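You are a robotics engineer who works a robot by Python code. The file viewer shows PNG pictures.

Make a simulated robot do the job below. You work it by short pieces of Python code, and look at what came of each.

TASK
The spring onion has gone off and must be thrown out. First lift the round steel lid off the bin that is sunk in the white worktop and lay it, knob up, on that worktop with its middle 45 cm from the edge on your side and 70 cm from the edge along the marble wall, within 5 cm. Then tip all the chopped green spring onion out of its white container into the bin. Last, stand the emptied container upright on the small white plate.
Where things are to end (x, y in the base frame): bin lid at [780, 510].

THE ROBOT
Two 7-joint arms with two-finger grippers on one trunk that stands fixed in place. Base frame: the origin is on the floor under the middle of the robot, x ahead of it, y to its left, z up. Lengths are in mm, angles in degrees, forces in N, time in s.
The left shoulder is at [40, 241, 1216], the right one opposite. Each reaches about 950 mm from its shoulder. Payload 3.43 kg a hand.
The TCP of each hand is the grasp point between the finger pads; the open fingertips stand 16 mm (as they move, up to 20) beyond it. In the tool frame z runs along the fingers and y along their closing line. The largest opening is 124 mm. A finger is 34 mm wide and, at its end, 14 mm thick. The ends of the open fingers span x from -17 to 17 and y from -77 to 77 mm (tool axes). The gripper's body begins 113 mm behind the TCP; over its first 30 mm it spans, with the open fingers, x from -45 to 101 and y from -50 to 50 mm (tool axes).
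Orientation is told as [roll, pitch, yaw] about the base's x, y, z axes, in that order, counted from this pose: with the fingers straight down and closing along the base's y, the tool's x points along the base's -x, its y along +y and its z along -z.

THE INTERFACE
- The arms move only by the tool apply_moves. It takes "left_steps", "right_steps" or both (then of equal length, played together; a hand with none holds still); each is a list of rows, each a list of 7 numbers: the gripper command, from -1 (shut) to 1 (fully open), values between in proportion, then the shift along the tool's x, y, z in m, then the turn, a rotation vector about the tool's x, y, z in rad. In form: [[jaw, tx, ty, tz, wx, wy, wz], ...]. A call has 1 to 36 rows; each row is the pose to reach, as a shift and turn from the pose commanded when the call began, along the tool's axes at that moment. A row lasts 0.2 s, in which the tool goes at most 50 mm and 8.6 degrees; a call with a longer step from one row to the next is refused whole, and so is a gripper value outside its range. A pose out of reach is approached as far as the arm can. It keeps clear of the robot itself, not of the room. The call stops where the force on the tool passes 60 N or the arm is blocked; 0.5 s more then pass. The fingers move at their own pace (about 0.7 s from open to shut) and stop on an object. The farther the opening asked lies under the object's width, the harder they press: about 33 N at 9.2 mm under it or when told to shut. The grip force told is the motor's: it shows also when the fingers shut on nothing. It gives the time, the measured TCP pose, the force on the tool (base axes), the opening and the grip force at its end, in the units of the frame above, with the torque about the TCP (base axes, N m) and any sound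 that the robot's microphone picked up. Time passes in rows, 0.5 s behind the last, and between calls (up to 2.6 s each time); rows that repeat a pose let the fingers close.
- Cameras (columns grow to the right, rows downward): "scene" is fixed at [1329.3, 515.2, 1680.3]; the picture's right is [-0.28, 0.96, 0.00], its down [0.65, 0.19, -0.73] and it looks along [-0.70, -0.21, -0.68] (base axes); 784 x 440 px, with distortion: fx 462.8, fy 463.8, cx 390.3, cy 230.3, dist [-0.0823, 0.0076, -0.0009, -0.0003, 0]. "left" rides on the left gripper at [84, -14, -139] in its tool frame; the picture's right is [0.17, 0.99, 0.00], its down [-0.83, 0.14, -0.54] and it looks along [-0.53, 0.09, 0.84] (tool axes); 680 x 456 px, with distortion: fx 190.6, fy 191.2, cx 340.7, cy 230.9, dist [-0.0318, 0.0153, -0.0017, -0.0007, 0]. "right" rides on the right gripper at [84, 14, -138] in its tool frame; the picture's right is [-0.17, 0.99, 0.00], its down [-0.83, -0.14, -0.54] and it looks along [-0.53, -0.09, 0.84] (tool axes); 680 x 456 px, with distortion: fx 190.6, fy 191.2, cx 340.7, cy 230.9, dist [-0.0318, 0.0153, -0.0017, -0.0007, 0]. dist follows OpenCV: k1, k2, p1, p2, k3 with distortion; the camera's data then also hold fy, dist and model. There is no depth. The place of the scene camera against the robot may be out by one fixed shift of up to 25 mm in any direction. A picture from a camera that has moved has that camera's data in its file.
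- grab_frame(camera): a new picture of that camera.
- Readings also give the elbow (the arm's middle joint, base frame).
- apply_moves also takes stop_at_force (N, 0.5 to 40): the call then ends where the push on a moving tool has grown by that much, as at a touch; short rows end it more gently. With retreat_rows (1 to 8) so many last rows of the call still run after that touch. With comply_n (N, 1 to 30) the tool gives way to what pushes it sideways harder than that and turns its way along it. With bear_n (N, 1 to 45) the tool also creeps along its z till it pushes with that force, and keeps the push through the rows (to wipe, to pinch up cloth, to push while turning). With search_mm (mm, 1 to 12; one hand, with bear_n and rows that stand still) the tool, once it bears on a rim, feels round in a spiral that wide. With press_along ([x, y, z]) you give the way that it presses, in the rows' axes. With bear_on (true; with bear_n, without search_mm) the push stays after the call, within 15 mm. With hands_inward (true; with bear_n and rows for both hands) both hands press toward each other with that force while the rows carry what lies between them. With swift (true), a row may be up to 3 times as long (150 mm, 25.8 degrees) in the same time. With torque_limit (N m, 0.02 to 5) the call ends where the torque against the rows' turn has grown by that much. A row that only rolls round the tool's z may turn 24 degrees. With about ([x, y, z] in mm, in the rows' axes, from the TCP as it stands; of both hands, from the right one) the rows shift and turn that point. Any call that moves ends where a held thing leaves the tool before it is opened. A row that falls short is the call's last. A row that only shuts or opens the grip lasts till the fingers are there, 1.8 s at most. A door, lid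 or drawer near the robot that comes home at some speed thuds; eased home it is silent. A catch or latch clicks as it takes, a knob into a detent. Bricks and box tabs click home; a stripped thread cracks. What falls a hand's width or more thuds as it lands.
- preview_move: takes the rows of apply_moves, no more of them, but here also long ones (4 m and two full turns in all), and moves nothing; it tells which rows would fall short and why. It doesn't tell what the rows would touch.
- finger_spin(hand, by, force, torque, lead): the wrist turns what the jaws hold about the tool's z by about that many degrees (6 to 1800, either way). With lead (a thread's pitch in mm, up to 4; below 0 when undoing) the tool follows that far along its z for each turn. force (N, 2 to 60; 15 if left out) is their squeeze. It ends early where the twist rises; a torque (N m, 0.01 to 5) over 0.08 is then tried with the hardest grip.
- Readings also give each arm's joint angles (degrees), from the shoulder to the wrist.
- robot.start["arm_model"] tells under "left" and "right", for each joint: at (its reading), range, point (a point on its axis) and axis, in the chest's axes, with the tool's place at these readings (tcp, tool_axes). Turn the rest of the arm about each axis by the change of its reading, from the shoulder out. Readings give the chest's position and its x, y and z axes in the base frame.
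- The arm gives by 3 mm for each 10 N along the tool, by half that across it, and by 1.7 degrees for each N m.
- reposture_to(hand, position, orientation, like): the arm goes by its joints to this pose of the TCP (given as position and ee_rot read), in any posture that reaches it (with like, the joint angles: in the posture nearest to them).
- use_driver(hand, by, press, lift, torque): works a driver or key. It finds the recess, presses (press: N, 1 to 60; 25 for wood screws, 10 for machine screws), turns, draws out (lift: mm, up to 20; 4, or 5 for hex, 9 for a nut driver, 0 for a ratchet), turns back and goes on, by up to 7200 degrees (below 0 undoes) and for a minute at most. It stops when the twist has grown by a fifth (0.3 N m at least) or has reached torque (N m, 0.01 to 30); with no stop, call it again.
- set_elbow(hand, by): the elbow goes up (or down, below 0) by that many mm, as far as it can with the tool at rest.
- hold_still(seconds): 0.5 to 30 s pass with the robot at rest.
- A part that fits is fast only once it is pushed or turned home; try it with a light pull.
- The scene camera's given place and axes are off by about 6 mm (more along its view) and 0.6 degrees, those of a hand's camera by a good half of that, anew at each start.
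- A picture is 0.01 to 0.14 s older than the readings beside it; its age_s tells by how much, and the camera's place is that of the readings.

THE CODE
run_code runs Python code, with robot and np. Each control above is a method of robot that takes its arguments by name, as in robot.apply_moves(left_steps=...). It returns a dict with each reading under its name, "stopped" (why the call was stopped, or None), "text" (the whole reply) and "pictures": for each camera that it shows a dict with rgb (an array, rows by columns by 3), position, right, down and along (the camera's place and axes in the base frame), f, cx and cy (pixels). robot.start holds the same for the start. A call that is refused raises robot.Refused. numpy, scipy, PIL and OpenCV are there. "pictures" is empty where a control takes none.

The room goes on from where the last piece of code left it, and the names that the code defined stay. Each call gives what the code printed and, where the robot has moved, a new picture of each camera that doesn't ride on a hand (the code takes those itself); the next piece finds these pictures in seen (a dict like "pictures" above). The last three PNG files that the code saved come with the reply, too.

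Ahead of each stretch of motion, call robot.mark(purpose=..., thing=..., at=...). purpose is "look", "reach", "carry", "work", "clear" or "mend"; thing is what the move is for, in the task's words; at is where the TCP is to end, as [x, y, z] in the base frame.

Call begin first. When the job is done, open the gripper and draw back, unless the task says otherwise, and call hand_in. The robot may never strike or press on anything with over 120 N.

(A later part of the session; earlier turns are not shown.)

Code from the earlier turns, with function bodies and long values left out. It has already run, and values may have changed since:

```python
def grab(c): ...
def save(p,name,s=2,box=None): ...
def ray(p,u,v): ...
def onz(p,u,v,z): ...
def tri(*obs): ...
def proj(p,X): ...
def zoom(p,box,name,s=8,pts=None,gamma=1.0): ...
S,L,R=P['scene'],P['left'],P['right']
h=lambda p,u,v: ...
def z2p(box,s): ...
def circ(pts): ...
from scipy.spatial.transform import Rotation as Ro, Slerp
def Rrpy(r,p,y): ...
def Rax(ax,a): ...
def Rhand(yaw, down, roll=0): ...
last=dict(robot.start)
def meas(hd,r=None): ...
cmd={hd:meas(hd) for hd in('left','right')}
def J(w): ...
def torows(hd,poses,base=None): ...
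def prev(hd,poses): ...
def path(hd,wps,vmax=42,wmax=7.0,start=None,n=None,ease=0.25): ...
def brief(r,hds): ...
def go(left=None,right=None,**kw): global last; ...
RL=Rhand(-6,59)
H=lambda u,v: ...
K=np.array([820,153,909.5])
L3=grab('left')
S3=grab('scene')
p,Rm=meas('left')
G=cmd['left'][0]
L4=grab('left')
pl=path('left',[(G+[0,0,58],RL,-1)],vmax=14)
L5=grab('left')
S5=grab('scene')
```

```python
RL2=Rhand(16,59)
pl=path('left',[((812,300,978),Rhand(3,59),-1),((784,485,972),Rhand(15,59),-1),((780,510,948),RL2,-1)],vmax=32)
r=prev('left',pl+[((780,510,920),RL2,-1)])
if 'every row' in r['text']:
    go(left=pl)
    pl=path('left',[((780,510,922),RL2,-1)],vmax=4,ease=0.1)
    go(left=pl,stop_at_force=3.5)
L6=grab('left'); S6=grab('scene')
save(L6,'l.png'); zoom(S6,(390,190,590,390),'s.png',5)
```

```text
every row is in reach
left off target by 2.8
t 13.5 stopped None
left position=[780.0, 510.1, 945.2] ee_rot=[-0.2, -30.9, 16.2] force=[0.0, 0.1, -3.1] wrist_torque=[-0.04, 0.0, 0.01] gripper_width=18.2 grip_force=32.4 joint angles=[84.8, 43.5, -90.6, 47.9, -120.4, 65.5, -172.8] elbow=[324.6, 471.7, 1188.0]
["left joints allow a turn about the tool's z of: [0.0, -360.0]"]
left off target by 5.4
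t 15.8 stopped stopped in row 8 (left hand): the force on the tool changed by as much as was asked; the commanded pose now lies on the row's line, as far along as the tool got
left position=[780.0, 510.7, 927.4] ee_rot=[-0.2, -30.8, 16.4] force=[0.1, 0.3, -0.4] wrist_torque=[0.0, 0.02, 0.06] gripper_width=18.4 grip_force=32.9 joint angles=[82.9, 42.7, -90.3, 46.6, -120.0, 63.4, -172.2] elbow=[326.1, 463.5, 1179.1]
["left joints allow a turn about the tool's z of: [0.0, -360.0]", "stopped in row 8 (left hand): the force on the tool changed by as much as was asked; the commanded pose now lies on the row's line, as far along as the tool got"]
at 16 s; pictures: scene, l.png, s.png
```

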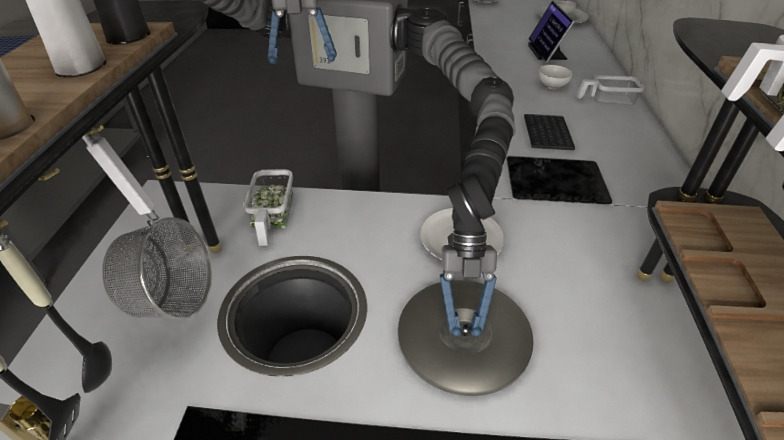

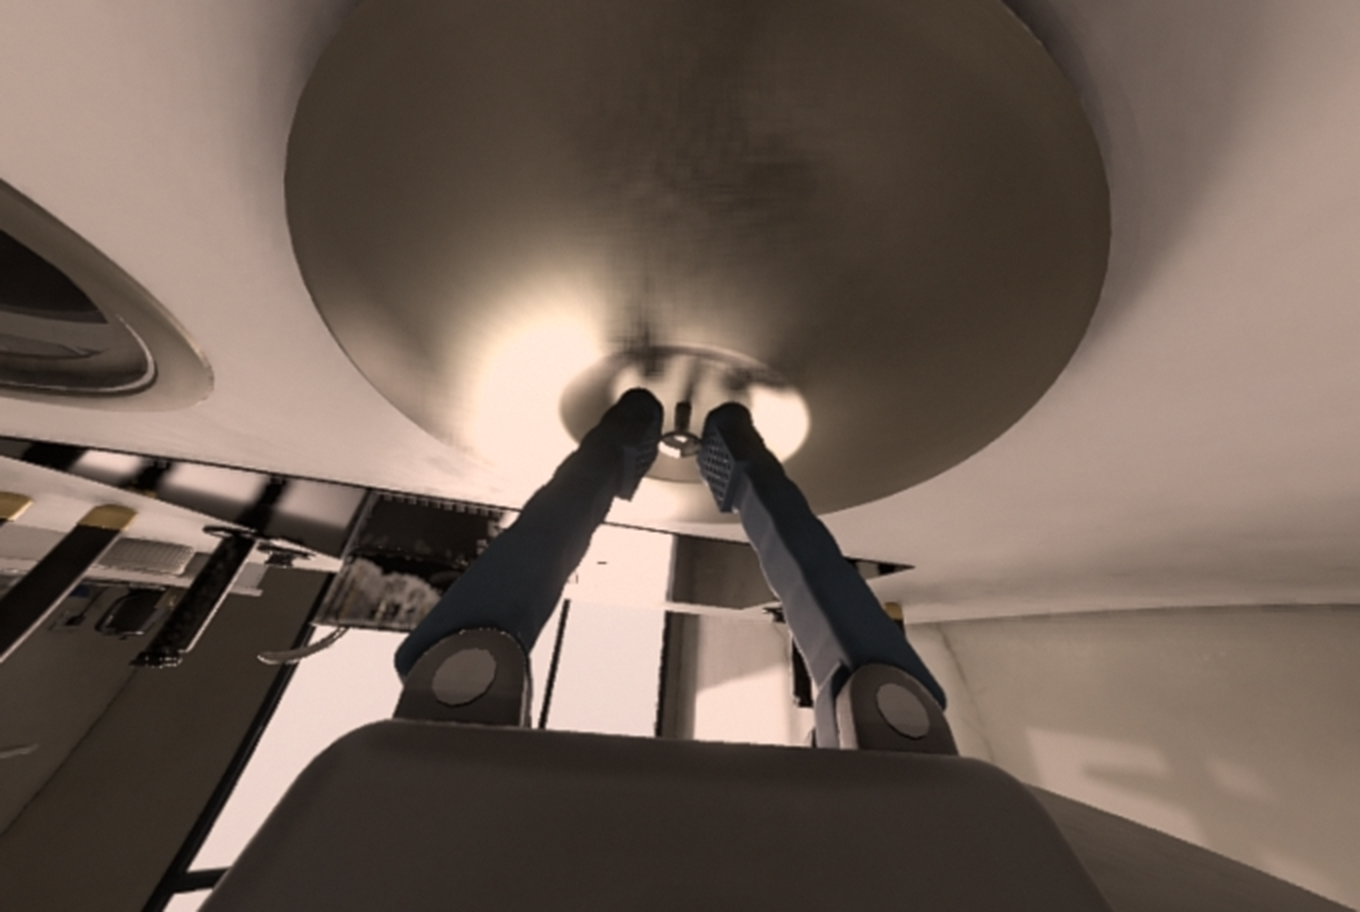

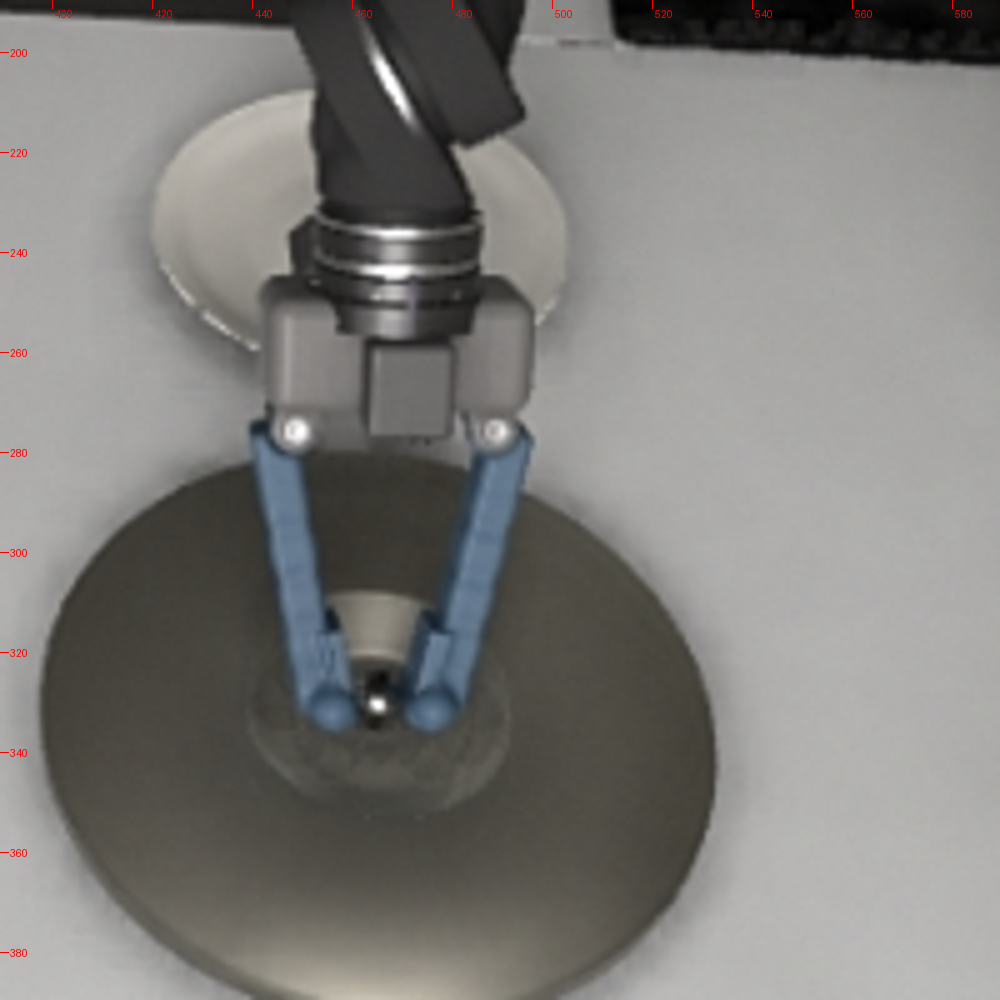

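```python
R6=grab('right')
zoom(S6,(205,245,385,385),'s.png',6,gamma=0.7)
zoom(R6,(270,190,410,330),'r.png',8,gamma=0.8)
print('left shelf leg',onz(S,*H(1288,555),902).round(),'lower shelf',onz(S,*H(1298,400),1100).round(),'upper',onz(S,*H(1348,55),1380).round())
print('right shelf corner', onz(S,*H(410,40),1380).round(),onz(S,*H(185,262),1370).round())
Cc=np.array([544,-36.,957]); yawc=18.5; PD=30
ax=np.array([np.cos(np.radians(yawc)),np.sin(np.radians(yawc)),0])
RG=Rhand(yawc,PD); GT=Cc-15*ax
# container frame: x to the handle, y left, z up; origin at middle of its bottom
Rc0=Rax([0,0,1],yawc); Rtc=RG.T@Rc0; ptc=RG.T@(np.array([Cc[0],Cc[1],900])-GT)
def pourR(t,phi,head):
    # container tipped by t toward a direction phi from its right side toward its far end; hand's heading fixed
    d=np.array([np.sin(np.radians(phi)),-np.cos(np.radians(phi)),0]); a=np.cross([0,0,1],d)
    Rc=Rax(a,t); Rt=Rc@Rtc.T; hh=np.degrees(np.arctan2(Rt[1,2],Rt[0,2])); Z=Rax([0,0,1],head-hh)
    return Z@Rt,Z@d
BIN=np.array([820,152.])
cpts=np.array([[x,y,z] for x in(-72,72) for y in(-45,45) for z in(60,74)]+[[x,y,0] for x in(-66,66) for y in(-39,39)]+[[122,y,76] for y in(-10,10)]+[[136,y,8] for y in(-10,10)],float)
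hpts=np.array([[x,y,z] for x in(-45,30) for y in(-50,50) for z in(-113,-160)]+[[101,y,z] for y in(-25,40) for z in(-113,-160)]+[[48*np.cos(a),48*np.sin(a),z] for a in np.arange(0,6.28,.5) for z in(-200,-260)],float)
def pourpose(t,phi=30,head=25,lip=(30,-45,74),back=25,cl=25):
    Rt,d=pourR(t,phi,head)
    W=lambda q:(np.atleast_2d(q)@Rtc.T+ptc)@Rt.T
    lp=W(np.array(lip,float))[0]
    z=900+cl-min(W(cpts)[:,2].min(),(hpts@Rt.T)[:,2].min())
    xy=BIN-back*d[:2]-lp[:2]
    return np.r_[xy,z],Rt,lp,d
ps=[(GT-RG[:,2]*100,RG,1),(GT,RG,1),(GT+[0,0,60],RG,1)]
for t in (0,30,60,90,110,130,145,160):
    p_,Rt,lp,d=pourpose(t); print(t,p_.round(),'q',round(np.degrees(np.arcsin(-Rt[2,2]))),'lip z',round(p_[2]+lp[2]),d.round(2)); ps.append((p_,Rt,1))
prev('right',ps)
RP=Rhand(50,PD)
prev('right',ps[:4]+[((650,350,1030),Rhand(40,PD),1),((505,440,1010),RP,1),((505,440,965),RP,1)])
```

```text
left shelf leg [515. 876. 902.] lower shelf [ 496.  817. 1100.] upper [ 300.  793. 1380.]
right shelf corner [ 543.  -99. 1380.] [ 937.  -19. 1370.]
0 [740. 188. 982.] q 30 lip z 999 [ 0.82 -0.57  0.  ]
30 [ 757.  214. 1012.] q 41 lip z 995 [ 0.57 -0.82  0.  ]
60 [ 793.  219. 1022.] q 39 lip z 978 [ 0.15 -0.99  0.  ]
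90 [ 810.  196. 1009.] q 26 lip z 948 [-0.15 -0.99  0.  ]
110 [ 809.  175. 1008.] q 14 lip z 945 [-0.25 -0.97  0.  ]
130 [804. 155. 999.] q 1 lip z 941 [-0.28 -0.96  0.  ]
145 [ 800.  141. 1014.] q -9 lip z 965 [-0.27 -0.96  0.  ]
160 [ 798.  129. 1054.] q -19 lip z 1017 [-0.22 -0.98  0.  ]
right hand would fall short: row 1, 2, 3, 4, 8, 9, 10, 11 (row 1: joint 4 at its end (1 is at the shoulder); short by 95.0 mm and 21.0 degrees; another posture of the arm reaches the last pose)
right hand would fall short: row 1, 2, 3, 4, 6, 7 (row 1: joint 4 at its end (1 is at the shoulder); short by 95.0 mm and 21.0 degrees; no clear posture reaches the last pose from here; it does with the tool turned by [5.0, 6.0, 13.0] degrees about the base axes)
at 16 s; pictures: scene, s.png, r.png
```

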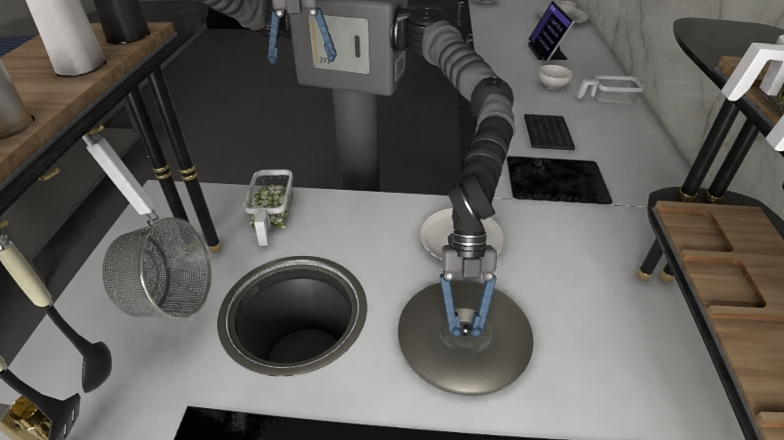

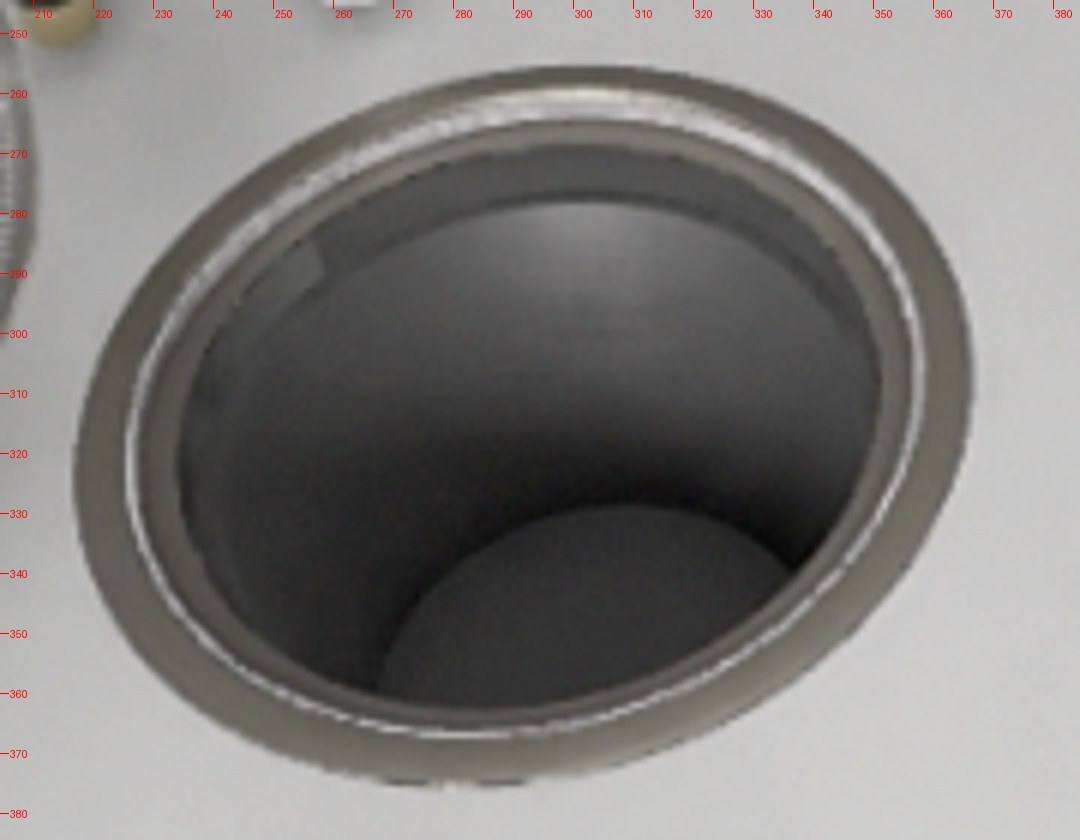

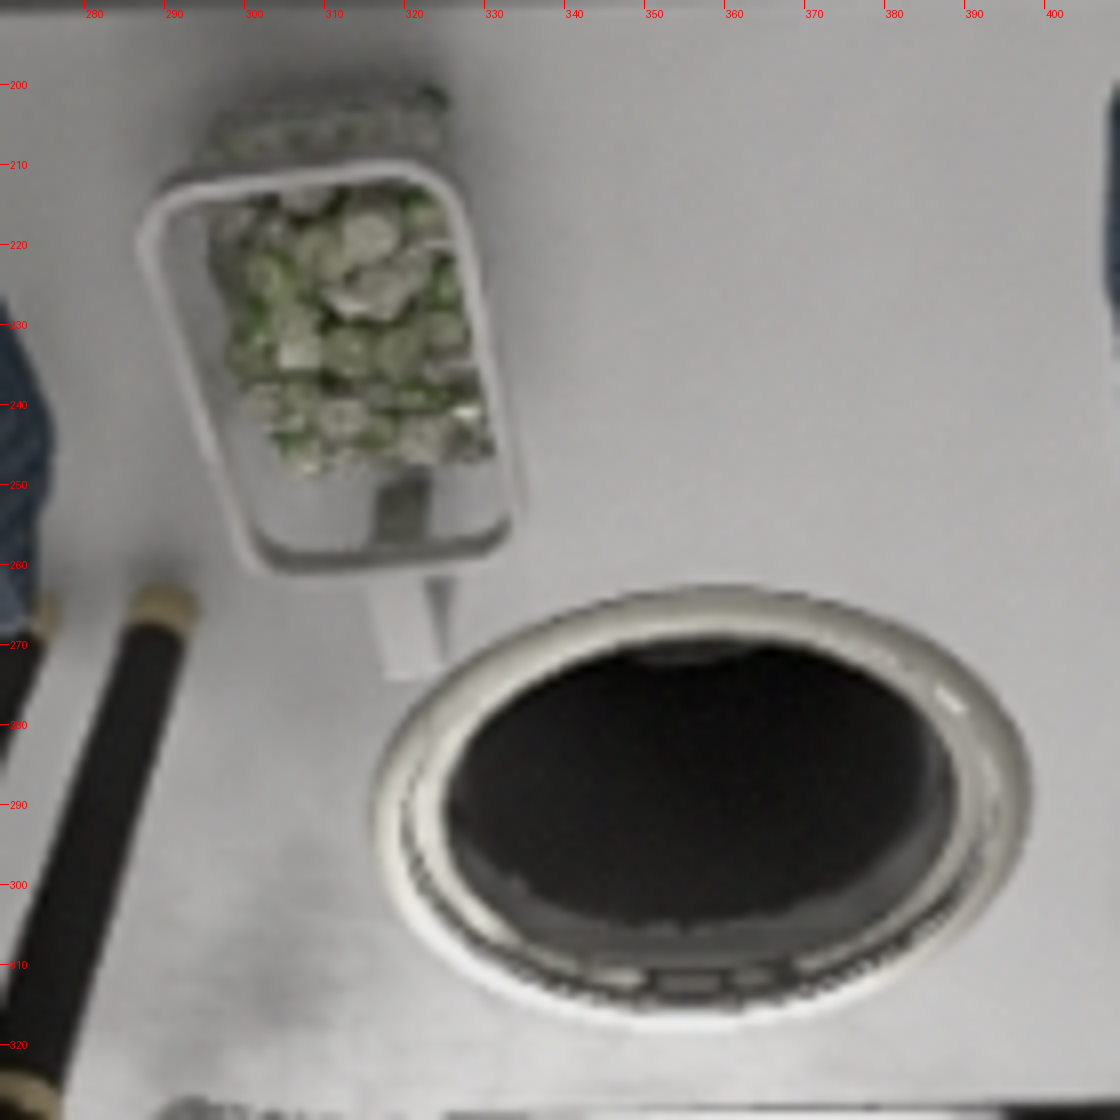

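```python
from scipy.optimize import least_squares
AM=robot.start['arm_model']; CH=np.array(robot.start['chest position'])
def rod(a,t):
    Kx=np.array([[0,-a[2],a[1]],[a[2],0,-a[0]],[-a[1],a[0],0]]); return np.eye(3)+np.sin(t)*Kx+(1-np.cos(t))*Kx@Kx
def fk(hd,q,full=False):
    m=AM[hd]; Rm=np.eye(3); t=np.zeros(3); pts=[]; axs=[]
    for i in range(7):
        a=np.array(m['axis'][i]); a=a/np.linalg.norm(a); c=np.array(m['point'][i])
        pts.append(Rm@c+t+CH); axs.append(Rm@a)
        Ri=rod(a,np.radians(q[i]-m['at'][i])); t=t+Rm@(c-Ri@c); Rm=Rm@Ri
    p=Rm@np.array(m['tcp'])+t+CH; Rt=Rm@np.array(m['tool_axes']).T
    return (p,Rt,np.array(pts),np.array(axs)) if full else (p,Rt)
print(fk('left',last['left_joint angles'])[0],last['left_position'])
def ik(hd,p,Rt,q0,it=80,lim=True):
    q=np.array(q0,float); rg=np.array(AM[hd]['range'])
    for _ in range(it):
        pp,RR,pts,axs=fk(hd,q,True)
        e=np.r_[(p-pp)/300,Ro.from_matrix(Rt@RR.T).as_rotvec()]
        if np.linalg.norm(e)<1e-4: break
        Jm=np.r_[np.cross(axs,pp-pts).T/300,axs.T]
        dq=Jm.T@np.linalg.solve(Jm@Jm.T+1e-3*np.eye(6),e)
        dq*=min(1,0.3/np.abs(dq).max()); q=q+np.degrees(dq)
        if lim: q=np.clip(q,rg[:,0],rg[:,1])
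    return q,np.linalg.norm(e)
def sols(hd,p,Rt,n=40,seed=0):
    rs=np.random.RandomState(seed); rg=np.array(AM[hd]['range']); out=[]
    for _ in range(n):
        q,e=ik(hd,p,Rt,rs.uniform(rg[:,0],rg[:,1]))
        if e<1e-3: out.append(q)
    return sorted(out,key=lambda q:(q[5]>0,q[2]))
qR=last['right_joint angles']
for nm,p_,Rt in [('pre',GT-RG[:,2]*100,RG),('grasp',GT,RG),('pour145',*pourpose(145)[:2]),('plate',np.array([505,440,965.]),RP)]:
    print(nm,p_.round())
    for q in sols('right',p_,Rt): print('  ',q.round(),fk('right',q,True)[2][3].round())
```

```text
[779.24322742 511.58185885 926.02732887] [780.0, 510.7, 927.4]
pre [ 448.  -68. 1007.]
grasp [530. -41. 957.]
   [ 59.  38. -84. 131.  33. -93. 104.] [ 306. -441. 1061.]
   [ 48.  36. -72. 131.  32. -94.  94.] [ 279. -432. 1012.]
   [ 44.  35. -68. 131.  32. -94.  91.] [ 269. -426.  997.]
   [  7.   1. -27. 131.  23. -94.  37.] [ 114. -233.  855.]
   [  1. -15. -18. 131.  20. -91.  16.] [  74. -136.  864.]
   [ -0. -18. -16. 131.  19. -91.  13.] [  69. -119.  869.]
   [ -1. -23. -14. 131.  18. -90.   7.] [ 61. -90. 880.]
   [ -1. -23. -14. 131.  18. -90.   7.] [ 61. -90. 880.]
   [ -1. -23. -14. 131.  18. -90.   7.] [ 61. -90. 880.]
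   [  65.   38.  -91.  131.  159.   92. -126.] [ 318. -442. 1087.]
   [  51.   37.  -76.  131.  156.   94. -139.] [ 287. -435. 1027.]
   [  50.   37.  -74.  131.  156.   94. -140.] [ 284. -434. 1022.]
   [  22.   22.  -44.  131.  151.   95. -172.] [ 193. -356.  902.]
   [  22.   22.  -44.  131.  151.   95. -172.] [ 193. -356.  902.]
   [ 13.  10. -33. 131. 149.  95. 172.] [ 145. -289.  867.]
   [ -1. -23. -14. 131. 146.  90. 134.] [ 61. -90. 880.]
pour145 [ 800.  141. 1014.]
   [  89.  -13. -147.   52.   -1.  -66.  -33.] [ 392. -142. 1183.]
   [  88.  -12. -144.   52.   -3.  -65.  -36.] [ 393. -148. 1179.]
   [  83.   -6. -129.   52.  -15.  -61.  -46.] [ 396. -176. 1151.]
   [  78.   -3. -116.   52.  -25.  -56.  -55.] [ 392. -193. 1124.]
   [ 61.  -1. -79.  52. -53. -38. -78.] [ 362. -204. 1042.]
   [ 61.  -1. -79.  52. -53. -38. -78.] [ 362. -204. 1042.]
   [ 49.  -6. -51.  52. -76. -22. -92.] [ 325. -175.  993.]
   [ 44. -11. -37.  52. -93. -14. -94.] [ 305. -149.  977.]
   [ 43. -13. -34.  52. -98. -12. -94.] [ 300. -143.  975.]
   [  40.  -18.  -21.   52. -140.   -5.  -68.] [ 285. -116.  971.]
   [  40.  -19.  -19.   52. -154.   -4.  -55.] [ 282. -111.  971.]
   [  40.  -19.  -18.   52. -164.   -4.  -47.] [ 281. -109.  971.]
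   [ 39. -21. -15.  52. 164.  -4. -18.] [ 278. -101.  972.]
   [  84.   -7. -132.   52.  134.   62.  103.] [ 396. -170. 1158.]
   [ 69.  -0. -96.  52. 115.  47.  88.] [ 379. -206. 1079.]
   [ 43. -12. -34.  52.  77.  12.  80.] [ 301. -144.  976.]
   [ 43. -12. -34.  52.  77.  12.  80.] [ 301. -144.  975.]
   [ 41. -17. -24.  52.  52.   6.  98.] [ 288. -122.  971.]
   [ 39. -20. -16.  52.  -7.   4. 150.] [ 279. -104.  971.]
plate [505. 440. 965.]
at 16 s; pictures: none, as the robot has not moved
```

```python
def show(hd,nm,p_,Rt,n=30):
    print(nm,np.round(p_))
    pr=None
    for q in sols(hd,np.array(p_,float),Rt,n):
        if pr is None or np.abs(q-pr).max()>12: print('  ',q.round(),fk(hd,q,True)[2][3].round()); pr=q
print('now',last['left_joint angles'])
for pd_ in (30,40,50):
    for roll in (0,180):
        show('left',f'grasp p{pd_} roll{roll}',GT,Rhand(yawc,pd_,roll))
for hh in (10,25,40):
    show('left',f'plate head{hh}',[500,448,965],Rhand(hh,35))
for hh in (75,90):
    show('right',f'plate head{hh}',[515,425,965],Rhand(hh,30))
```

```text
now [82.9, 42.7, -90.3, 46.6, -120.0, 63.4, -172.2]
grasp p30 roll0 [530. -41. 957.]
   [  19.  -16.  -50.  105.  -10. -120.   90.] [168. 119. 894.]
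   [  11.  -23.  -44.  105.  -25. -107.   76.] [122.  80. 896.]
   [ 118.  -22. -135.  105. -144.   96.  -57.] [ 343.   86. 1351.]
   [ 106.  -12. -126.  105. -164.  115.  -75.] [ 383.  141. 1295.]
   [  11.  -23.  -44.  105.   87.  107. -172.] [122.  80. 896.]
grasp p30 roll180 [530. -41. 957.]
   [  40.   -3.  -68.  105.   37. -153.  -46.] [282. 194. 943.]
   [  15.  -19.  -48.  105.  -16. -115.  -96.] [150. 104. 893.]
   [ 106.  -12. -126.  105. -164.  115.  105.] [ 383.  141. 1295.]
   [ 48.  -0. -75. 105.  90. 164.   6.] [318. 210. 978.]
   [ 30.  -8. -59. 105.  89. 138.   7.] [232. 164. 912.]
   [ 11. -23. -44. 105.  87. 107.   8.] [122.  80. 896.]
grasp p40 roll0 [530. -41. 957.]
   [  18.  -23.  -42.  105.   -5. -125.   84.] [161.  81. 908.]
   [ 118.  -15. -131.  105. -138.   89.  -63.] [ 357.  127. 1359.]
   [ 101.   -4. -116.  105. -164.  116.  -86.] [ 399.  192. 1269.]
grasp p40 roll180 [530. -41. 957.]
   [  37.   -7.  -59.  105.   45. -157.  -49.] [270. 171. 938.]
   [ 101.   -4. -116.  105. -164.  116.   94.] [ 399.  192. 1269.]
   [ 42.  -4. -63. 105.  90. 164.  -5.] [293. 188. 955.]
   [ 30. -12. -53. 105.  89. 146.  -4.] [234. 144. 919.]
   [ 18. -23. -42. 105.  88. 124.  -3.] [161.  80. 908.]
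grasp p50 roll0 [530. -41. 957.]
   [  62.    3.  -74.  104.   96. -164.  167.] [ 366.  229. 1048.]
   [  26.  -21.  -40.  104.   22. -145.  100.] [206.  90. 925.]
   [ 116.   -8. -126.  104. -130.   84.  -71.] [ 369.  166. 1358.]
   [  94.    3. -105.  104. -163.  117.  -98.] [ 406.  231. 1233.]
   [ 24. -23. -39. 104.  86. 142. 164.] [197.  82. 925.]
grasp p50 roll180 [530. -41. 957.]
   [  62.    2.  -74.  104.   96. -164.  -13.] [ 366.  229. 1047.]
   [  34.  -13.  -48.  104.   50. -162.  -53.] [253. 137. 935.]
   [  94.    3. -105.  104. -164.  118.   82.] [ 406.  231. 1231.]
   [ 62.   2. -74. 104. 127. 164.  19.] [ 366.  229. 1047.]
   [ 35. -13. -48. 104.  84. 164. -19.] [257. 140. 937.]
   [ 24. -23. -39. 104.  86. 142. -16.] [197.  82. 925.]
plate head10 [500 448 965]
   [ 127.   95. -147.  134.   35.  -61.   94.] [  44.  609. 1186.]
   [ 66.  93. -89. 134.  32. -60.  99.] [  53.  610. 1210.]
   [ 43.  93. -66. 134.  32. -59. 101.] [  56.  610. 1216.]
   [-14.  49.  16. 134.  50. -81.  58.] [ 13. 526. 982.]
   [ -2.  22.  24. 134.  55. -99.  36.] [ 57. 391. 879.]
   [  28.  -18.   51.  134.   47. -120.   -4.] [222. 156. 908.]
   [-26. 119. -13. 134. 164.  54. -69.] [ 141.  567. 1354.]
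   [  7.   6.  32. 134. 164. 109. 133.] [109. 299. 858.]
   [127.   4. 147. 134. 131.  79.   2.] [ 347.  287. 1412.]
plate head25 [500 448 965]
   [ 122.   80. -147.  136.   40.  -84.  127.] [ 122.  600. 1235.]
   [ 39.  83. -58. 136.  42. -88. 117.] [  95.  603. 1171.]
   [  -3.   43.    5.  136.   42. -103.   77.] [ 55. 494. 947.]
   [  12.   -8.   30.  136.   29. -107.   22.] [145. 210. 864.]
   [  20.  -18.   38.  136.   24. -104.    7.] [183. 146. 891.]
   [ 113.  -23.  137.  136.    9.  -75. -102.] [ 366.  119. 1329.]
   [ 122.  -12.  147.  136.   11.  -71. -120.] [ 361.  182. 1383.]
   [  -3.   43.    5.  136.  158.  103. -167.] [ 55. 494. 947.]
   [ -0.  25.  13. 136. 152. 106. 172.] [ 70. 403. 886.]
   [ 24. -23.  43. 136. 138. 103. 115.] [202. 119. 909.]
   [122. -12. 147. 136. 151.  71.  21.] [ 361.  182. 1383.]
plate head40 [500 448 965]
   [ 120.   65. -147.  133.   57. -102.  155.] [ 202.  567. 1277.]
   [  23.   66.  -35.  134.   53. -121.  127.] [ 127.  569. 1070.]
   [   6.   34.   -3.  134.   36. -123.   92.] [103. 447. 916.]
   [   9.    5.   13.  134.   16. -112.   54.] [124. 279. 859.]
   [  13.  -11.   22.  134.    6. -102.   33.] [152. 183. 870.]
   [ 19. -23.  31. 134.  -0. -94.  17.] [179. 116. 899.]
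   [  54.   74.  -71.  134.  159.  116. -119.] [ 150.  586. 1146.]
   [   6.   36.   -4.  134.  132.  124. -172.] [103. 455. 922.]
   [  6.  18.   5. 134. 126. 118. 172.] [109. 360. 874.]
plate head75 [515 425 965]
   [  89.  -21. -113.   60.   84.  -12.   26.] [ 371.  -83. 1198.]
   [  80.  -18. -100.   60. -113.   23. -172.] [ 371.  -96. 1151.]
plate head90 [515 425 965]
   [  86.  -23. -112.   46.  164.  -28.  -57.] [ 364.  -70. 1181.]
   [  86.  -23. -112.   46.  -30.   28.  109.] [ 364.  -70. 1180.]
   [  82.  -22. -103.   46.  -51.   31.  118.] [ 364.  -77. 1159.]
at 16 s; pictures: none, as the robot has not moved
```

```python
def prev2(left,right):
    n=max(len(left),len(right)); l=list(left)+[left[-1]]*(n-len(left)); r_=list(right)+[right[-1]]*(n-len(right))
    r=robot.preview_move(left_steps=torows('left',l),right_steps=torows('right',r_)); print(r['text']); return r
def track(hd,ps,q0,verbose=True):
    q=np.array(q0,float); p0,R_=fk(hd,q); U,_,Vt=np.linalg.svd(R_); R_=U@Vt
    for p_,Rt,j in ps:
        p_=np.array(p_,float); sl=Slerp([0,1],Ro.from_matrix([R_,Rt])); me=0
        for s in np.linspace(0,1,13)[1:]:
            q,e=ik(hd,p0+(p_-p0)*s,sl(s).as_matrix(),q,it=30); me=max(me,e)
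        p0,R_=p_,Rt
        if verbose: print('  ',p_.round(),q.round(),fk(hd,q,True)[2][3].round(),round(me,3))
    return q
def setgrasp(pd_,back=15,zt=957,roll=0):
    global RG,GT,Rtc,ptc
    RG=Rhand(yawc,pd_,roll); GT=np.r_[Cc[:2],zt]-back*ax
    Rtc=RG.T@Rc0; ptc=RG.T@(np.array([Cc[0],Cc[1],900])-GT)
def pourR(t,phi,head,side=1):
    d=np.array([np.sin(np.radians(phi)),side*np.cos(np.radians(phi)),0]); a=np.cross([0,0,1],d)
    Rc=Rax(a,t); Rt=Rc@Rtc.T; hh=np.degrees(np.arctan2(Rt[1,2],Rt[0,2])); Z=Rax([0,0,1],head-hh)
    return Z@Rt,Z@d
def pourpose(t,phi=30,head=0,lip=(30,45,74),back=25,cl=25,side=1):
    Rt,d=pourR(t,phi,head,side)
    W=lambda q:(np.atleast_2d(q)@Rtc.T+ptc)@Rt.T
    lp=W(np.array(lip,float))[0]
    z=900+cl-min(W(cpts)[:,2].min(),(hpts@Rt.T)[:,2].min())
    xy=BIN-back*d[:2]-lp[:2]
    return np.r_[xy,z],Rt,lp,d
RPK=[((330,-380,1200),Rhand(20,80),1)]
qL=last['left_joint angles']
for pd_ in (32,40):
  setgrasp(pd_)
  pre=[((750,500,1000),RL2,0),((600,250,1080),Rhand(15,50),1),(GT-ax*45+[0,0,75],RG,1),(GT,RG,1),(GT+[0,0,60],RG,1)]
  for head in (10,-10,-25):
    print('p',pd_,'head',head)
    ps=pre+[(*pourpose(t,35,head)[:2],1) for t in (0,45,90,115,135,150)]
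    prev2(ps,RPK)
    if head==-10: track('left',ps,qL)
```

```text
p 32 head 10
left hand would fall short: row 9, 10, 11 (row 9: joint 3, 5 at its end (1 is at the shoulder); short by 12.0 mm and 11.0 degrees; another posture of the arm reaches the last pose)
right hand would fall short: row 1, 2, 3, 4, 5, 6, 7, 8, 9, 10, 11 (row 1: joint 7 at its end (1 is at the shoulder); short by 131.0 mm and 4.0 degrees; another posture of the arm reaches the last pose)
p 32 head -10
left hand would fall short: row 6, 9, 10, 11 (row 6: joint 5 at its end (1 is at the shoulder); short by 23.0 mm and 3.0 degrees; another posture of the arm reaches the last pose)
right hand would fall short: row 1, 2, 3, 4, 5, 6, 7, 8, 9, 10, 11 (row 1: joint 7 at its end (1 is at the shoulder); short by 131.0 mm and 4.0 degrees; another posture of the arm reaches the last pose)
   [ 750.  500. 1000.] [  91.   50.  -93.   63. -125.   72. -168.] [ 297.  505. 1218.] 0.0
   [ 600.  250. 1080.] [ 104.   50.  -98.  118. -152.  101. -126.] [ 291.  504. 1272.] 0.0
   [ 487.  -55. 1032.] [ 111.   -9. -113.  112. -164.  128.  -86.] [ 377.  154. 1331.] 0.0
   [530. -41. 957.] [ 105.  -10. -124.  105. -164.  115.  -77.] [ 387.  152. 1291.] 0.0
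   [ 530.  -41. 1017.] [ 112.   -8. -119.  108. -160.  116.  -81.] [ 379.  167. 1334.] 0.0
   [750.  98. 982.] [ 110.   19. -138.   93. -164.   45.  -76.] [ 379.  340. 1315.] 0.026
   [ 798.   73. 1027.] [ 106.   15. -122.   70. -116.   46.  -75.] [ 390.  313. 1300.] 0.0
   [ 829.  110. 1020.] [  91.   25. -105.   75. -158.   46.   -6.] [ 383.  372. 1214.] 0.0
   [ 819.  134. 1012.] [ 111.    9. -147.   86. -164.   53.   91.] [ 389.  281. 1321.] 0.636
   [ 807.  151. 1000.] [ 114.   -9. -147.   96. -164.   75.  124.] [ 377.  170. 1340.] 1.038
   [ 799.  163. 1027.] [ 120.  -23. -147.  105. -164.   88.  146.] [ 337.   84. 1360.] 1.318
p 32 head -25
left hand would fall short: row 6, 7 (row 6: joint 3, 5 at its end (1 is at the shoulder); short by 120.0 mm and 20.0 degrees; another posture of the arm reaches the last pose)
right hand would fall short: row 1, 2, 3, 4, 5, 6, 7, 8, 9, 10, 11 (row 1: joint 7 at its end (1 is at the shoulder); short by 131.0 mm and 4.0 degrees; another posture of the arm reaches the last pose)
p 40 head 10
left hand would fall short: row 9, 10, 11 (row 9: joint 3, 5 at its end (1 is at the shoulder); short by 18.0 mm and 16.0 degrees; another posture of the arm reaches the last pose)
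right hand would fall short: row 1, 2, 3, 4, 5, 6, 7, 8, 9, 10, 11 (row 1: joint 7 at its end (1 is at the shoulder); short by 131.0 mm and 4.0 degrees; another posture of the arm reaches the last pose)
p 40 head -10
left hand would fall short: row 9, 10, 11 (row 9: joint 5 at its end (1 is at the shoulder); short by 28.0 mm and 26.0 degrees; another posture of the arm reaches the last pose)
right hand would fall short: row 1, 2, 3, 4, 5, 6, 7, 8, 9, 10, 11 (row 1: joint 7 at its end (1 is at the shoulder); short by 131.0 mm and 4.0 degrees; another posture of the arm reaches the last pose)
   [ 750.  500. 1000.] [  91.   50.  -93.   63. -125.   72. -168.] [ 297.  505. 1218.] 0.0
   [ 600.  250. 1080.] [ 104.   50.  -98.  118. -152.  101. -126.] [ 291.  504. 1272.] 0.0
   [ 487.  -55. 1032.] [ 106.   -4. -106.  111. -164.  129.  -94.] [ 391.  188. 1306.] 0.0
   [530. -41. 957.] [ 101.   -4. -116.  105. -164.  116.  -86.] [ 399.  192. 1269.] 0.0
   [ 530.  -41. 1017.] [ 107.   -2. -111.  107. -159.  117.  -90.] [ 392.  203. 1310.] 0.0
   [750.  98. 982.] [  94.   28. -108.   89. -152.   57. -120.] [ 376.  390. 1230.] 0.0
   [ 813.   70. 1027.] [  90.   16.  -89.   61. -135.   69.  -92.] [ 401.  311. 1212.] 0.0
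   [ 836.  111. 1020.] [  81.   26.  -90.   75. -164.   49.  -11.] [ 377.  378. 1164.] 0.043
   [ 821.  134. 1012.] [ 112.    3. -147.   87. -164.   60.  100.] [ 390.  244. 1326.] 0.762
   [ 807.  150. 1013.] [ 117.  -18. -147.  100. -164.   82.  129.] [ 357.  115. 1349.] 1.201
   [ 798.  161. 1057.] [ 120.  -23. -147.  103. -164.   94.  143.] [ 339.   84. 1357.] 1.305
p 40 head -25
right hand would fall short: row 1, 2, 3, 4, 5, 6, 7, 8, 9, 10, 11 (row 1: joint 7 at its end (1 is at the shoulder); short by 131.0 mm and 4.0 degrees; another posture of the arm reaches the last pose)
at 16 s; pictures: scene
```

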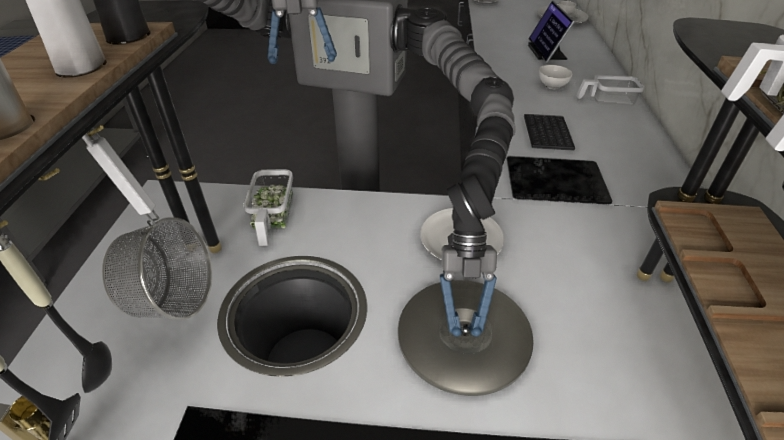

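```python
zl4=z2p((0,180),4)
obs=[(S,*H(*q)) for q in [(297,455),(283,530),(300,600),(360,635),(420,560),(400,470),(345,437)]]+[(L,*zl4(*q)) for q in [(125,760),(200,655),(400,500),(560,448),(615,490),(570,590),(420,705),(200,790)]]+[(L5,*H(*q)) for q in [(95,900),(160,775),(280,660),(440,570)]]
rays=[ray(*o) for o in obs]
def cpt(x,n=720):
    nn=np.array([np.sin(x[3])*np.cos(x[4]),np.cos(x[3])*np.cos(x[4]),np.sin(x[4])]); e1=np.cross(nn,[0,0,1]); e1/=np.linalg.norm(e1); e2=np.cross(nn,e1)
    a=np.linspace(0,2*np.pi,n)[:,None]; return x[:3]+x[5]*(np.cos(a)*e1+np.sin(a)*e2),nn
def res(x):
    c,_=cpt(x,3000); return [np.linalg.norm(np.cross(c-o,d),axis=1).min() for o,d in rays]
s_=least_squares(res,[918,0,1105,-0.2,0,85],x_scale=[10,10,10,.1,.1,10],diff_step=1e-3)
STR,nn=cpt(s_.x,90); print(s_.x.round(2),nn.round(2),np.round(s_.fun,1)); print(STR.min(0).round(),STR.max(0).round())
print('bin inner',circ([onz(S6,*z2p((205,245),6)(*q),894) for q in [(178,460),(570,143),(882,400),(460,709),(300,240),(790,215),(795,575),(260,645)]]))
setgrasp(40)
pre=[((750,500,1000),RL2,0),((600,250,1080),Rhand(15,50),1),(GT-ax*45+[0,0,75],RG,1),(GT,RG,1),(GT+[0,0,60],RG,1)]
qg=track('left',pre,qL,False)
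def cworld(p_,Rt,q=None): return p_+((cpts if q is None else np.atleast_2d(q))@Rtc.T+ptc)@Rt.T
for phi in (35,55,75):
 for head in (-30,-42):
    print('phi',phi,'head',head)
    ps=[(*pourpose(t,phi,h_,lip=(30+phi*.5,45-phi*.35,74))[:2],1) for t,h_ in ((0,-5),(45,(head-5)/2),(90,head),(115,head),(135,head),(150,head))]
    track('left',ps,qg)
    print('   q',[round(np.degrees(np.arcsin(-Rt[2,2]))) for _,Rt,_ in ps],'strainer',[round(np.linalg.norm(cworld(p_,Rt)[:,None]-STR,axis=2).min()) for p_,Rt,_ in ps])
```

```text
[ 9.25390e+02  1.51900e+01  1.09891e+03 -1.90000e-01  2.70000e-01
  8.67600e+01] [-0.18  0.95  0.27] [5.1 1.2 0.5 2.2 0.7 0.1 1.  0.7 4.1 3.4 1.8 0.1 2.5 1.2 0.3 1.6 3.5 2.5
 2.5]
[ 840.  -13. 1015.] [1011.   43. 1183.]
bin inner (array([819.7, 149.6]), np.float64(122.6), array([-0.6,  0.7,  1.4, -0.6, -0.3, -1. , -0.9,  1.3]))
phi 35 head -30
   [739. 106. 982.] [  95.   28. -109.   92. -156.   64. -115.] [ 376.  390. 1234.] 0.0
   [ 781.   74. 1027.] [  89.   22.  -89.   72. -133.   67.  -96.] [ 390.  353. 1211.] 0.0
   [ 800.  103. 1020.] [  67.   32.  -66.   80. -141.   41.  -55.] [ 343.  413. 1098.] 0.0
   [ 795.  127. 1012.] [  48.   31.  -48.   81. -146.   19.  -40.] [ 294.  413. 1012.] 0.0
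   [ 787.  147. 1013.] [  43.   31.  -48.   76. -132.   -8.  -30.] [276. 412. 990.] 0.0
   [ 783.  162. 1057.] [  44.   32.  -50.   74. -127.  -23.  -16.] [280. 415. 997.] 0.0
   q [40, 50, 26, 7, -8, -20] strainer [59, 48, 39, 70, 56, 67]
phi 35 head -42
   [739. 106. 982.] [  95.   28. -109.   92. -156.   64. -115.] [ 376.  390. 1234.] 0.0
   [ 773.   78. 1027.] [  89.   25.  -89.   73. -128.   64. -102.] [ 384.  369. 1211.] 0.0
   [ 790.  108. 1020.] [  68.   34.  -65.   75. -110.   38.  -88.] [ 339.  424. 1105.] 0.0
   [ 790.  133. 1012.] [  50.   32.  -46.   73.  -84.   25. -104.] [ 299.  419. 1024.] 0.0
   [ 787.  154. 1013.] [  38.   21.  -23.   66.  -65.   36. -134.] [276. 365. 962.] 0.0
   [ 786.  169. 1057.] [  38.   17.  -15.   63.  -57.   44. -140.] [281. 341. 956.] 0.0
   q [40, 50, 26, 7, -8, -20] strainer [59, 45, 31, 58, 48, 53]
phi 55 head -30
   [724. 120. 982.] [  96.   31. -110.   96. -157.   64. -113.] [ 367.  407. 1239.] 0.0
   [ 776.   72. 1051.] [  96.   13.  -92.   54. -119.   82. -111.] [ 401.  297. 1252.] 0.0
   [ 820.  105. 1054.] [  80.   27.  -72.   67. -127.   56.  -52.] [ 376.  381. 1165.] 0.0
   [ 808.  133. 1040.] [  60.   34.  -57.   80. -139.   32.  -27.] [ 324.  426. 1071.] 0.0
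   [ 794.  153. 1022.] [  46.   33.  -47.   79. -135.    6.  -20.] [ 283.  423. 1007.] 0.0
   [ 786.  167. 1034.] [  45.   33.  -51.   75. -127.  -18.   -8.] [ 277.  424. 1002.] 0.0
   q [40, 64, 39, 17, -1, -14] strainer [77, 54, 50, 56, 57, 56]
phi 55 head -42
   [724. 120. 982.] [  96.   31. -110.   96. -157.   64. -113.] [ 367.  407. 1239.] 0.0
   [ 767.   77. 1051.] [  96.   16.  -92.   57. -116.   80. -116.] [ 398.  315. 1253.] 0.0
   [ 810.  106. 1054.] [  80.   28.  -71.   63. -110.   56.  -75.] [ 374.  387. 1166.] 0.0
   [ 804.  136. 1040.] [  61.   34.  -55.   72. -100.   34.  -70.] [ 326.  427. 1078.] 0.0
   [ 795.  159. 1022.] [  43.   27.  -32.   69.  -74.   31. -103.] [288. 395. 991.] 0.0
   [ 790.  173. 1034.] [  38.   19.  -17.   63.  -62.   42. -125.] [280. 352. 959.] 0.0
   q [40, 64, 39, 17, -1, -14] strainer [77, 53, 36, 61, 59, 37]
phi 75 head -30
   [712. 136. 982.] [  98.   34. -112.  100. -158.   64. -112.] [ 358.  423. 1245.] 0.0
   [ 760.   76. 1065.] [ 100.    0. -101.   28. -108.   98. -140.] [ 401.  214. 1274.] 0.0
   [ 846.  119. 1073.] [  91.   19.  -83.   47. -110.   63.  -42.] [ 396.  330. 1223.] 0.0
   [ 821.  146. 1055.] [  74.   36.  -73.   76. -126.   33.   -8.] [ 343.  435. 1138.] 0.0
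   [ 801.  165. 1034.] [  53.   37.  -55.   80. -141.   10.    5.] [ 294.  444. 1043.] 0.0
   [ 788.  176. 1021.] [  44.   34.  -49.   75. -138.  -14.   10.] [273. 427. 999.] 0.0
   q [40, 78, 48, 24, 4, -11] strainer [96, 64, 46, 51, 59, 63]
phi 75 head -42
   [712. 136. 982.] [  98.   34. -112.  100. -158.   64. -112.] [ 358.  423. 1245.] 0.0
   [ 752.   83. 1065.] [ 101.    4. -102.   35. -106.   97. -143.] [ 401.  241. 1279.] 0.0
   [ 839.  114. 1073.] [ 91.  17. -81.  40. -99.  66. -64.] [ 398.  322. 1223.] 0.0
   [ 820.  146. 1055.] [ 72.  35. -67.  66. -93.  37. -51.] [ 346.  427. 1131.] 0.0
   [ 804.  168. 1034.] [ 51.  33. -43.  69. -71.  28. -82.] [ 301.  422. 1030.] 0.0
   [ 794.  182. 1021.] [  40.   22.  -22.   62.  -59.   40. -114.] [282. 370. 970.] 0.0
   q [40, 78, 48, 24, 4, -11] strainer [96, 66, 45, 50, 58, 48]
at 16 s; pictures: none, as the robot has not moved
```

```python
BIN=np.array([819,151.])
setgrasp(40,back=-12,zt=956)
# denser container outline for clearance checks
def boxpts():
    o=[]
    for z,a,b in((0,66,39),(36,69,42),(74,75,47)):
        for x in np.linspace(-a,a,7): o+=[[x,-b,z],[x,b,z]]
        for y in np.linspace(-b,b,5): o+=[[-a,y,z],[a,y,z]]
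    for y in(-10,10): o+=[[98,y,76],[122,y,76],[129,y,42],[136,y,8]]
    return np.array(o,float)
cpts=boxpts()
def pourpose(t,phi=55,head=-30,lip=(62,32,74),back=15,cl=15,wz=995):
    Rt,d=pourR(t,phi,head,1)
    W=lambda q:(np.atleast_2d(q)@Rtc.T+ptc)@Rt.T
    lp=W(np.array(lip,float))[0]
    z=max(900+cl-W(cpts)[:,2].min(),930-(hpts@Rt.T)[:,2].min(),wz+245*Rt[2,2])
    xy=BIN-back*d[:2]-lp[:2]
    return np.r_[xy,z],Rt,lp,d
pre=[((745,500,990),RL2,0),((610,260,1080),Rhand(15,50),1),(GT-ax*50+[0,0,75],RG,1),(GT,RG,1),(GT+[0,0,50],RG,1)]
TT=((0,-5),(30,-15),(60,-24),(90,-30),(115,-32),(135,-32),(152,-32))
pp=[pourpose(t,55,h_) for t,h_ in TT]
for (t,_),(p_,Rt,lp,d) in zip(TT,pp):
    print(t,p_.round(),'q',round(np.degrees(np.arcsin(-Rt[2,2]))),'lip',(p_+lp).round(),d.round(2),'str',round(np.linalg.norm(cworld(p_,Rt)[:,None]-STR,axis=2).min()))
ps=pre+[(a[0],a[1],1) for a in pp]
back_=[((740,230,1060),pourR(90,55,-32)[0],1),((620,370,1040),Rhand(-32,40),1),((525,446,1010),Rhand(-32,40),1),((525,446,965),Rhand(-32,40),1)]
track('left',ps+back_,qL)
for rp,ry in (((310,-340,1238),-15),((310,-340,1238),-28)):
    track('right',[(rp,Rhand(ry,90),1)],qR)
    prev2(ps+back_,[(rp,Rhand(ry,90),1)])
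```

```text
0 [753. 116. 971.] q 40 lip [806. 144. 989.] [0.87 0.5  0.  ] str 78
30 [ 767.   96. 1010.] q 61 lip [809. 140. 996.] [0.67 0.75 0.  ] str 57
60 [ 822.   91. 1032.] q 60 lip [820. 136. 990.] [-0.09  1.    0.  ] str 13
90 [ 831.  120. 1022.] q 39 lip [825. 137. 963.] [-0.43  0.9   0.  ] str 53
115 [ 820.  144. 1010.] q 17 lip [827. 138. 949.] [-0.51  0.86  0.  ] str 70
135 [809. 162. 998.] q -1 lip [827. 138. 943.] [-0.53  0.85  0.  ] str 74
152 [ 802.  175. 1062.] q -16 lip [ 827.  138. 1018.] [-0.51  0.86  0.  ] str 78
   [745. 500. 990.] [  90.   51.  -93.   64. -125.   72. -166.] [ 293.  509. 1214.] 0.0
   [ 610.  260. 1080.] [ 103.   51.  -97.  116. -152.  100. -128.] [ 289.  507. 1269.] 0.0
   [ 508.  -48. 1031.] [ 105.   -2. -107.  109. -164.  126.  -95.] [ 394.  200. 1303.] 0.0
   [555. -32. 956.] [ 100.   -1. -116.  103. -164.  112.  -88.] [ 402.  205. 1265.] 0.0
   [ 555.  -32. 1006.] [ 105.   -0. -112.  104. -160.  114.  -91.] [ 396.  213. 1298.] 0.0
   [753. 116. 971.] [  94.   28. -110.   88. -155.   60. -116.] [ 376.  389. 1227.] 0.0
   [ 767.   96. 1010.] [  95.   20.  -99.   66. -118.   71. -130.] [ 393.  340. 1244.] 0.0
   [ 822.   91. 1032.] [  92.   10.  -89.   40. -114.   74.  -96.] [ 405.  278. 1229.] 0.0
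   [ 831.  120. 1022.] [  80.   27.  -76.   63. -121.   50.  -53.] [ 376.  381. 1161.] 0.0
   [ 820.  144. 1010.] [  62.   34.  -62.   74. -124.   24.  -36.] [ 327.  426. 1078.] 0.0
   [809. 162. 998.] [  62.   38.  -78.   71. -101.  -15.  -24.] [ 315.  443. 1076.] 0.0
   [ 802.  175. 1062.] [  61.   38.  -76.   71. -102.  -32.   -8.] [ 312.  445. 1073.] 0.0
   [ 740.  230. 1060.] [ 130.   32. -147.   90. -164.   -9.   69.] [ 302.  423. 1398.] 0.413
   [ 620.  370. 1040.] [ 163.   82. -147.  101. -164.  -53.  -28.] [  85.  603. 1274.] 1.692
   [ 525.  446. 1010.] [ -12.  119.  -21.  111. -164.  -18.  -90.] [ 102.  569. 1371.] 1.469
   [525. 446. 965.] [ -19.  114.  -17.  110. -164.  -15.  -97.] [ 111.  582. 1336.] 0.0
   [ 310. -340. 1238.] [ 145.   71. -101.  122. -114.  151. -170.] [ 130. -577. 1331.] 0.0
left hand would fall short: row 13, 14, 15, 16 (row 13: joint 3, 5 at its end (1 is at the shoulder); short by 10.0 mm and 7.0 degrees; another posture of the arm reaches the last pose)
   [ 310. -340. 1238.] [ 144.   71. -101.  122. -115.  151. -157.] [ 130. -577. 1331.] 0.0
left hand would fall short: row 13, 14, 15, 16 (row 13: joint 3, 5 at its end (1 is at the shoulder); short by 10.0 mm and 7.0 degrees; another posture of the arm reaches the last pose)
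at 16 s; pictures: scene
```

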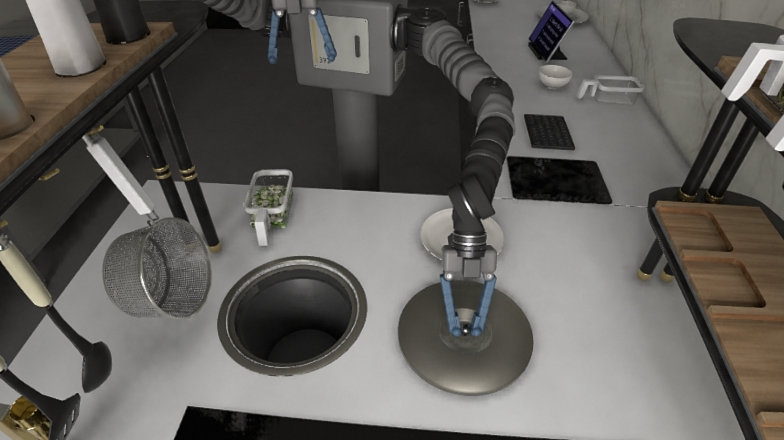

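```python
PL=np.array([515,452.])
def platepose(head,z):
    Rt=Rhand(head,40); return np.r_[PL-(Rt@ptc)[:2],z],Rt
qp=track('left',ps,qL,False)
RPK=[((310,-340,1238),Rhand(-20,90),1)]
for hd_ in (-35,-45,-60):
    print('head',hd_)
    back_=[((790,200,1060),pourR(115,55,-42)[0],1),((740,250,1050),pourR(60,55,-45)[0],1),((630,370,1030),Rhand(min(hd_,-45),42),1),(*platepose(hd_,1000),1),(*platepose(hd_,965),1)]
    track('left',back_,qp)
    prev2(ps+back_,RPK)
```

```text
head -35
   [ 790.  200. 1060.] [ 104.   41. -129.   75. -130.  -20.   31.] [ 329.  463. 1266.] 0.0
   [ 740.  250. 1050.] [ 126.   23. -147.   67. -164.  -52.   60.] [ 331.  372. 1397.] 0.618
   [ 630.  370. 1030.] [ 155.   67. -147.  100. -164.  -46.  -56.] [ 130.  574. 1347.] 1.484
   [ 525.  445. 1000.] [  58.   94.  -67.   97. -164.  -50.  -38.] [  46.  610. 1225.] 1.376
   [525. 445. 965.] [ -20.  114.  -16.  108. -164.  -19.  -96.] [ 115.  582. 1336.] 0.0
left hand would fall short: row 14, 15, 16, 17 (row 14: joint 3, 5 at its end (1 is at the shoulder); short by 34.0 mm and 31.0 degrees; another posture of the arm reaches the last pose)
head -45
   [ 790.  200. 1060.] [ 104.   41. -129.   75. -130.  -20.   31.] [ 329.  463. 1266.] 0.0
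   [ 740.  250. 1050.] [ 126.   23. -147.   67. -164.  -52.   60.] [ 331.  372. 1397.] 0.618
   [ 630.  370. 1030.] [ 155.   67. -147.  100. -164.  -46.  -56.] [ 130.  574. 1347.] 1.484
   [ 523.  444. 1000.] [ 122.   92. -127.   91. -164.  -62.  -45.] [  62.  610. 1207.] 1.305
   [523. 444. 965.] [  44.   90.  -57.   92. -164.  -54.  -52.] [  70.  609. 1208.] 0.978
left hand would fall short: row 14, 15, 16, 17 (row 14: joint 3, 5 at its end (1 is at the shoulder); short by 34.0 mm and 31.0 degrees; another posture of the arm reaches the last pose)
head -60
   [ 790.  200. 1060.] [ 104.   41. -129.   75. -130.  -20.   31.] [ 329.  463. 1266.] 0.0
   [ 740.  250. 1050.] [ 126.   23. -147.   67. -164.  -52.   60.] [ 331.  372. 1397.] 0.618
   [ 630.  370. 1030.] [ 129.   56. -147.   81. -164.  -55.  -72.] [ 227.  536. 1332.] 0.724
   [ 521.  442. 1000.] [ 142.   84. -147.   88. -164.  -72.  -61.] [  93.  605. 1241.] 0.817
   [521. 442. 965.] [ 137.   83. -147.   88. -164.  -66.  -69.] [ 102.  604. 1244.] 0.798
left hand would fall short: row 14, 15, 16, 17 (row 14: joint 3, 5 at its end (1 is at the shoulder); short by 34.0 mm and 31.0 degrees; another posture of the arm reaches the last pose)
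at 16 s; pictures: scene
```

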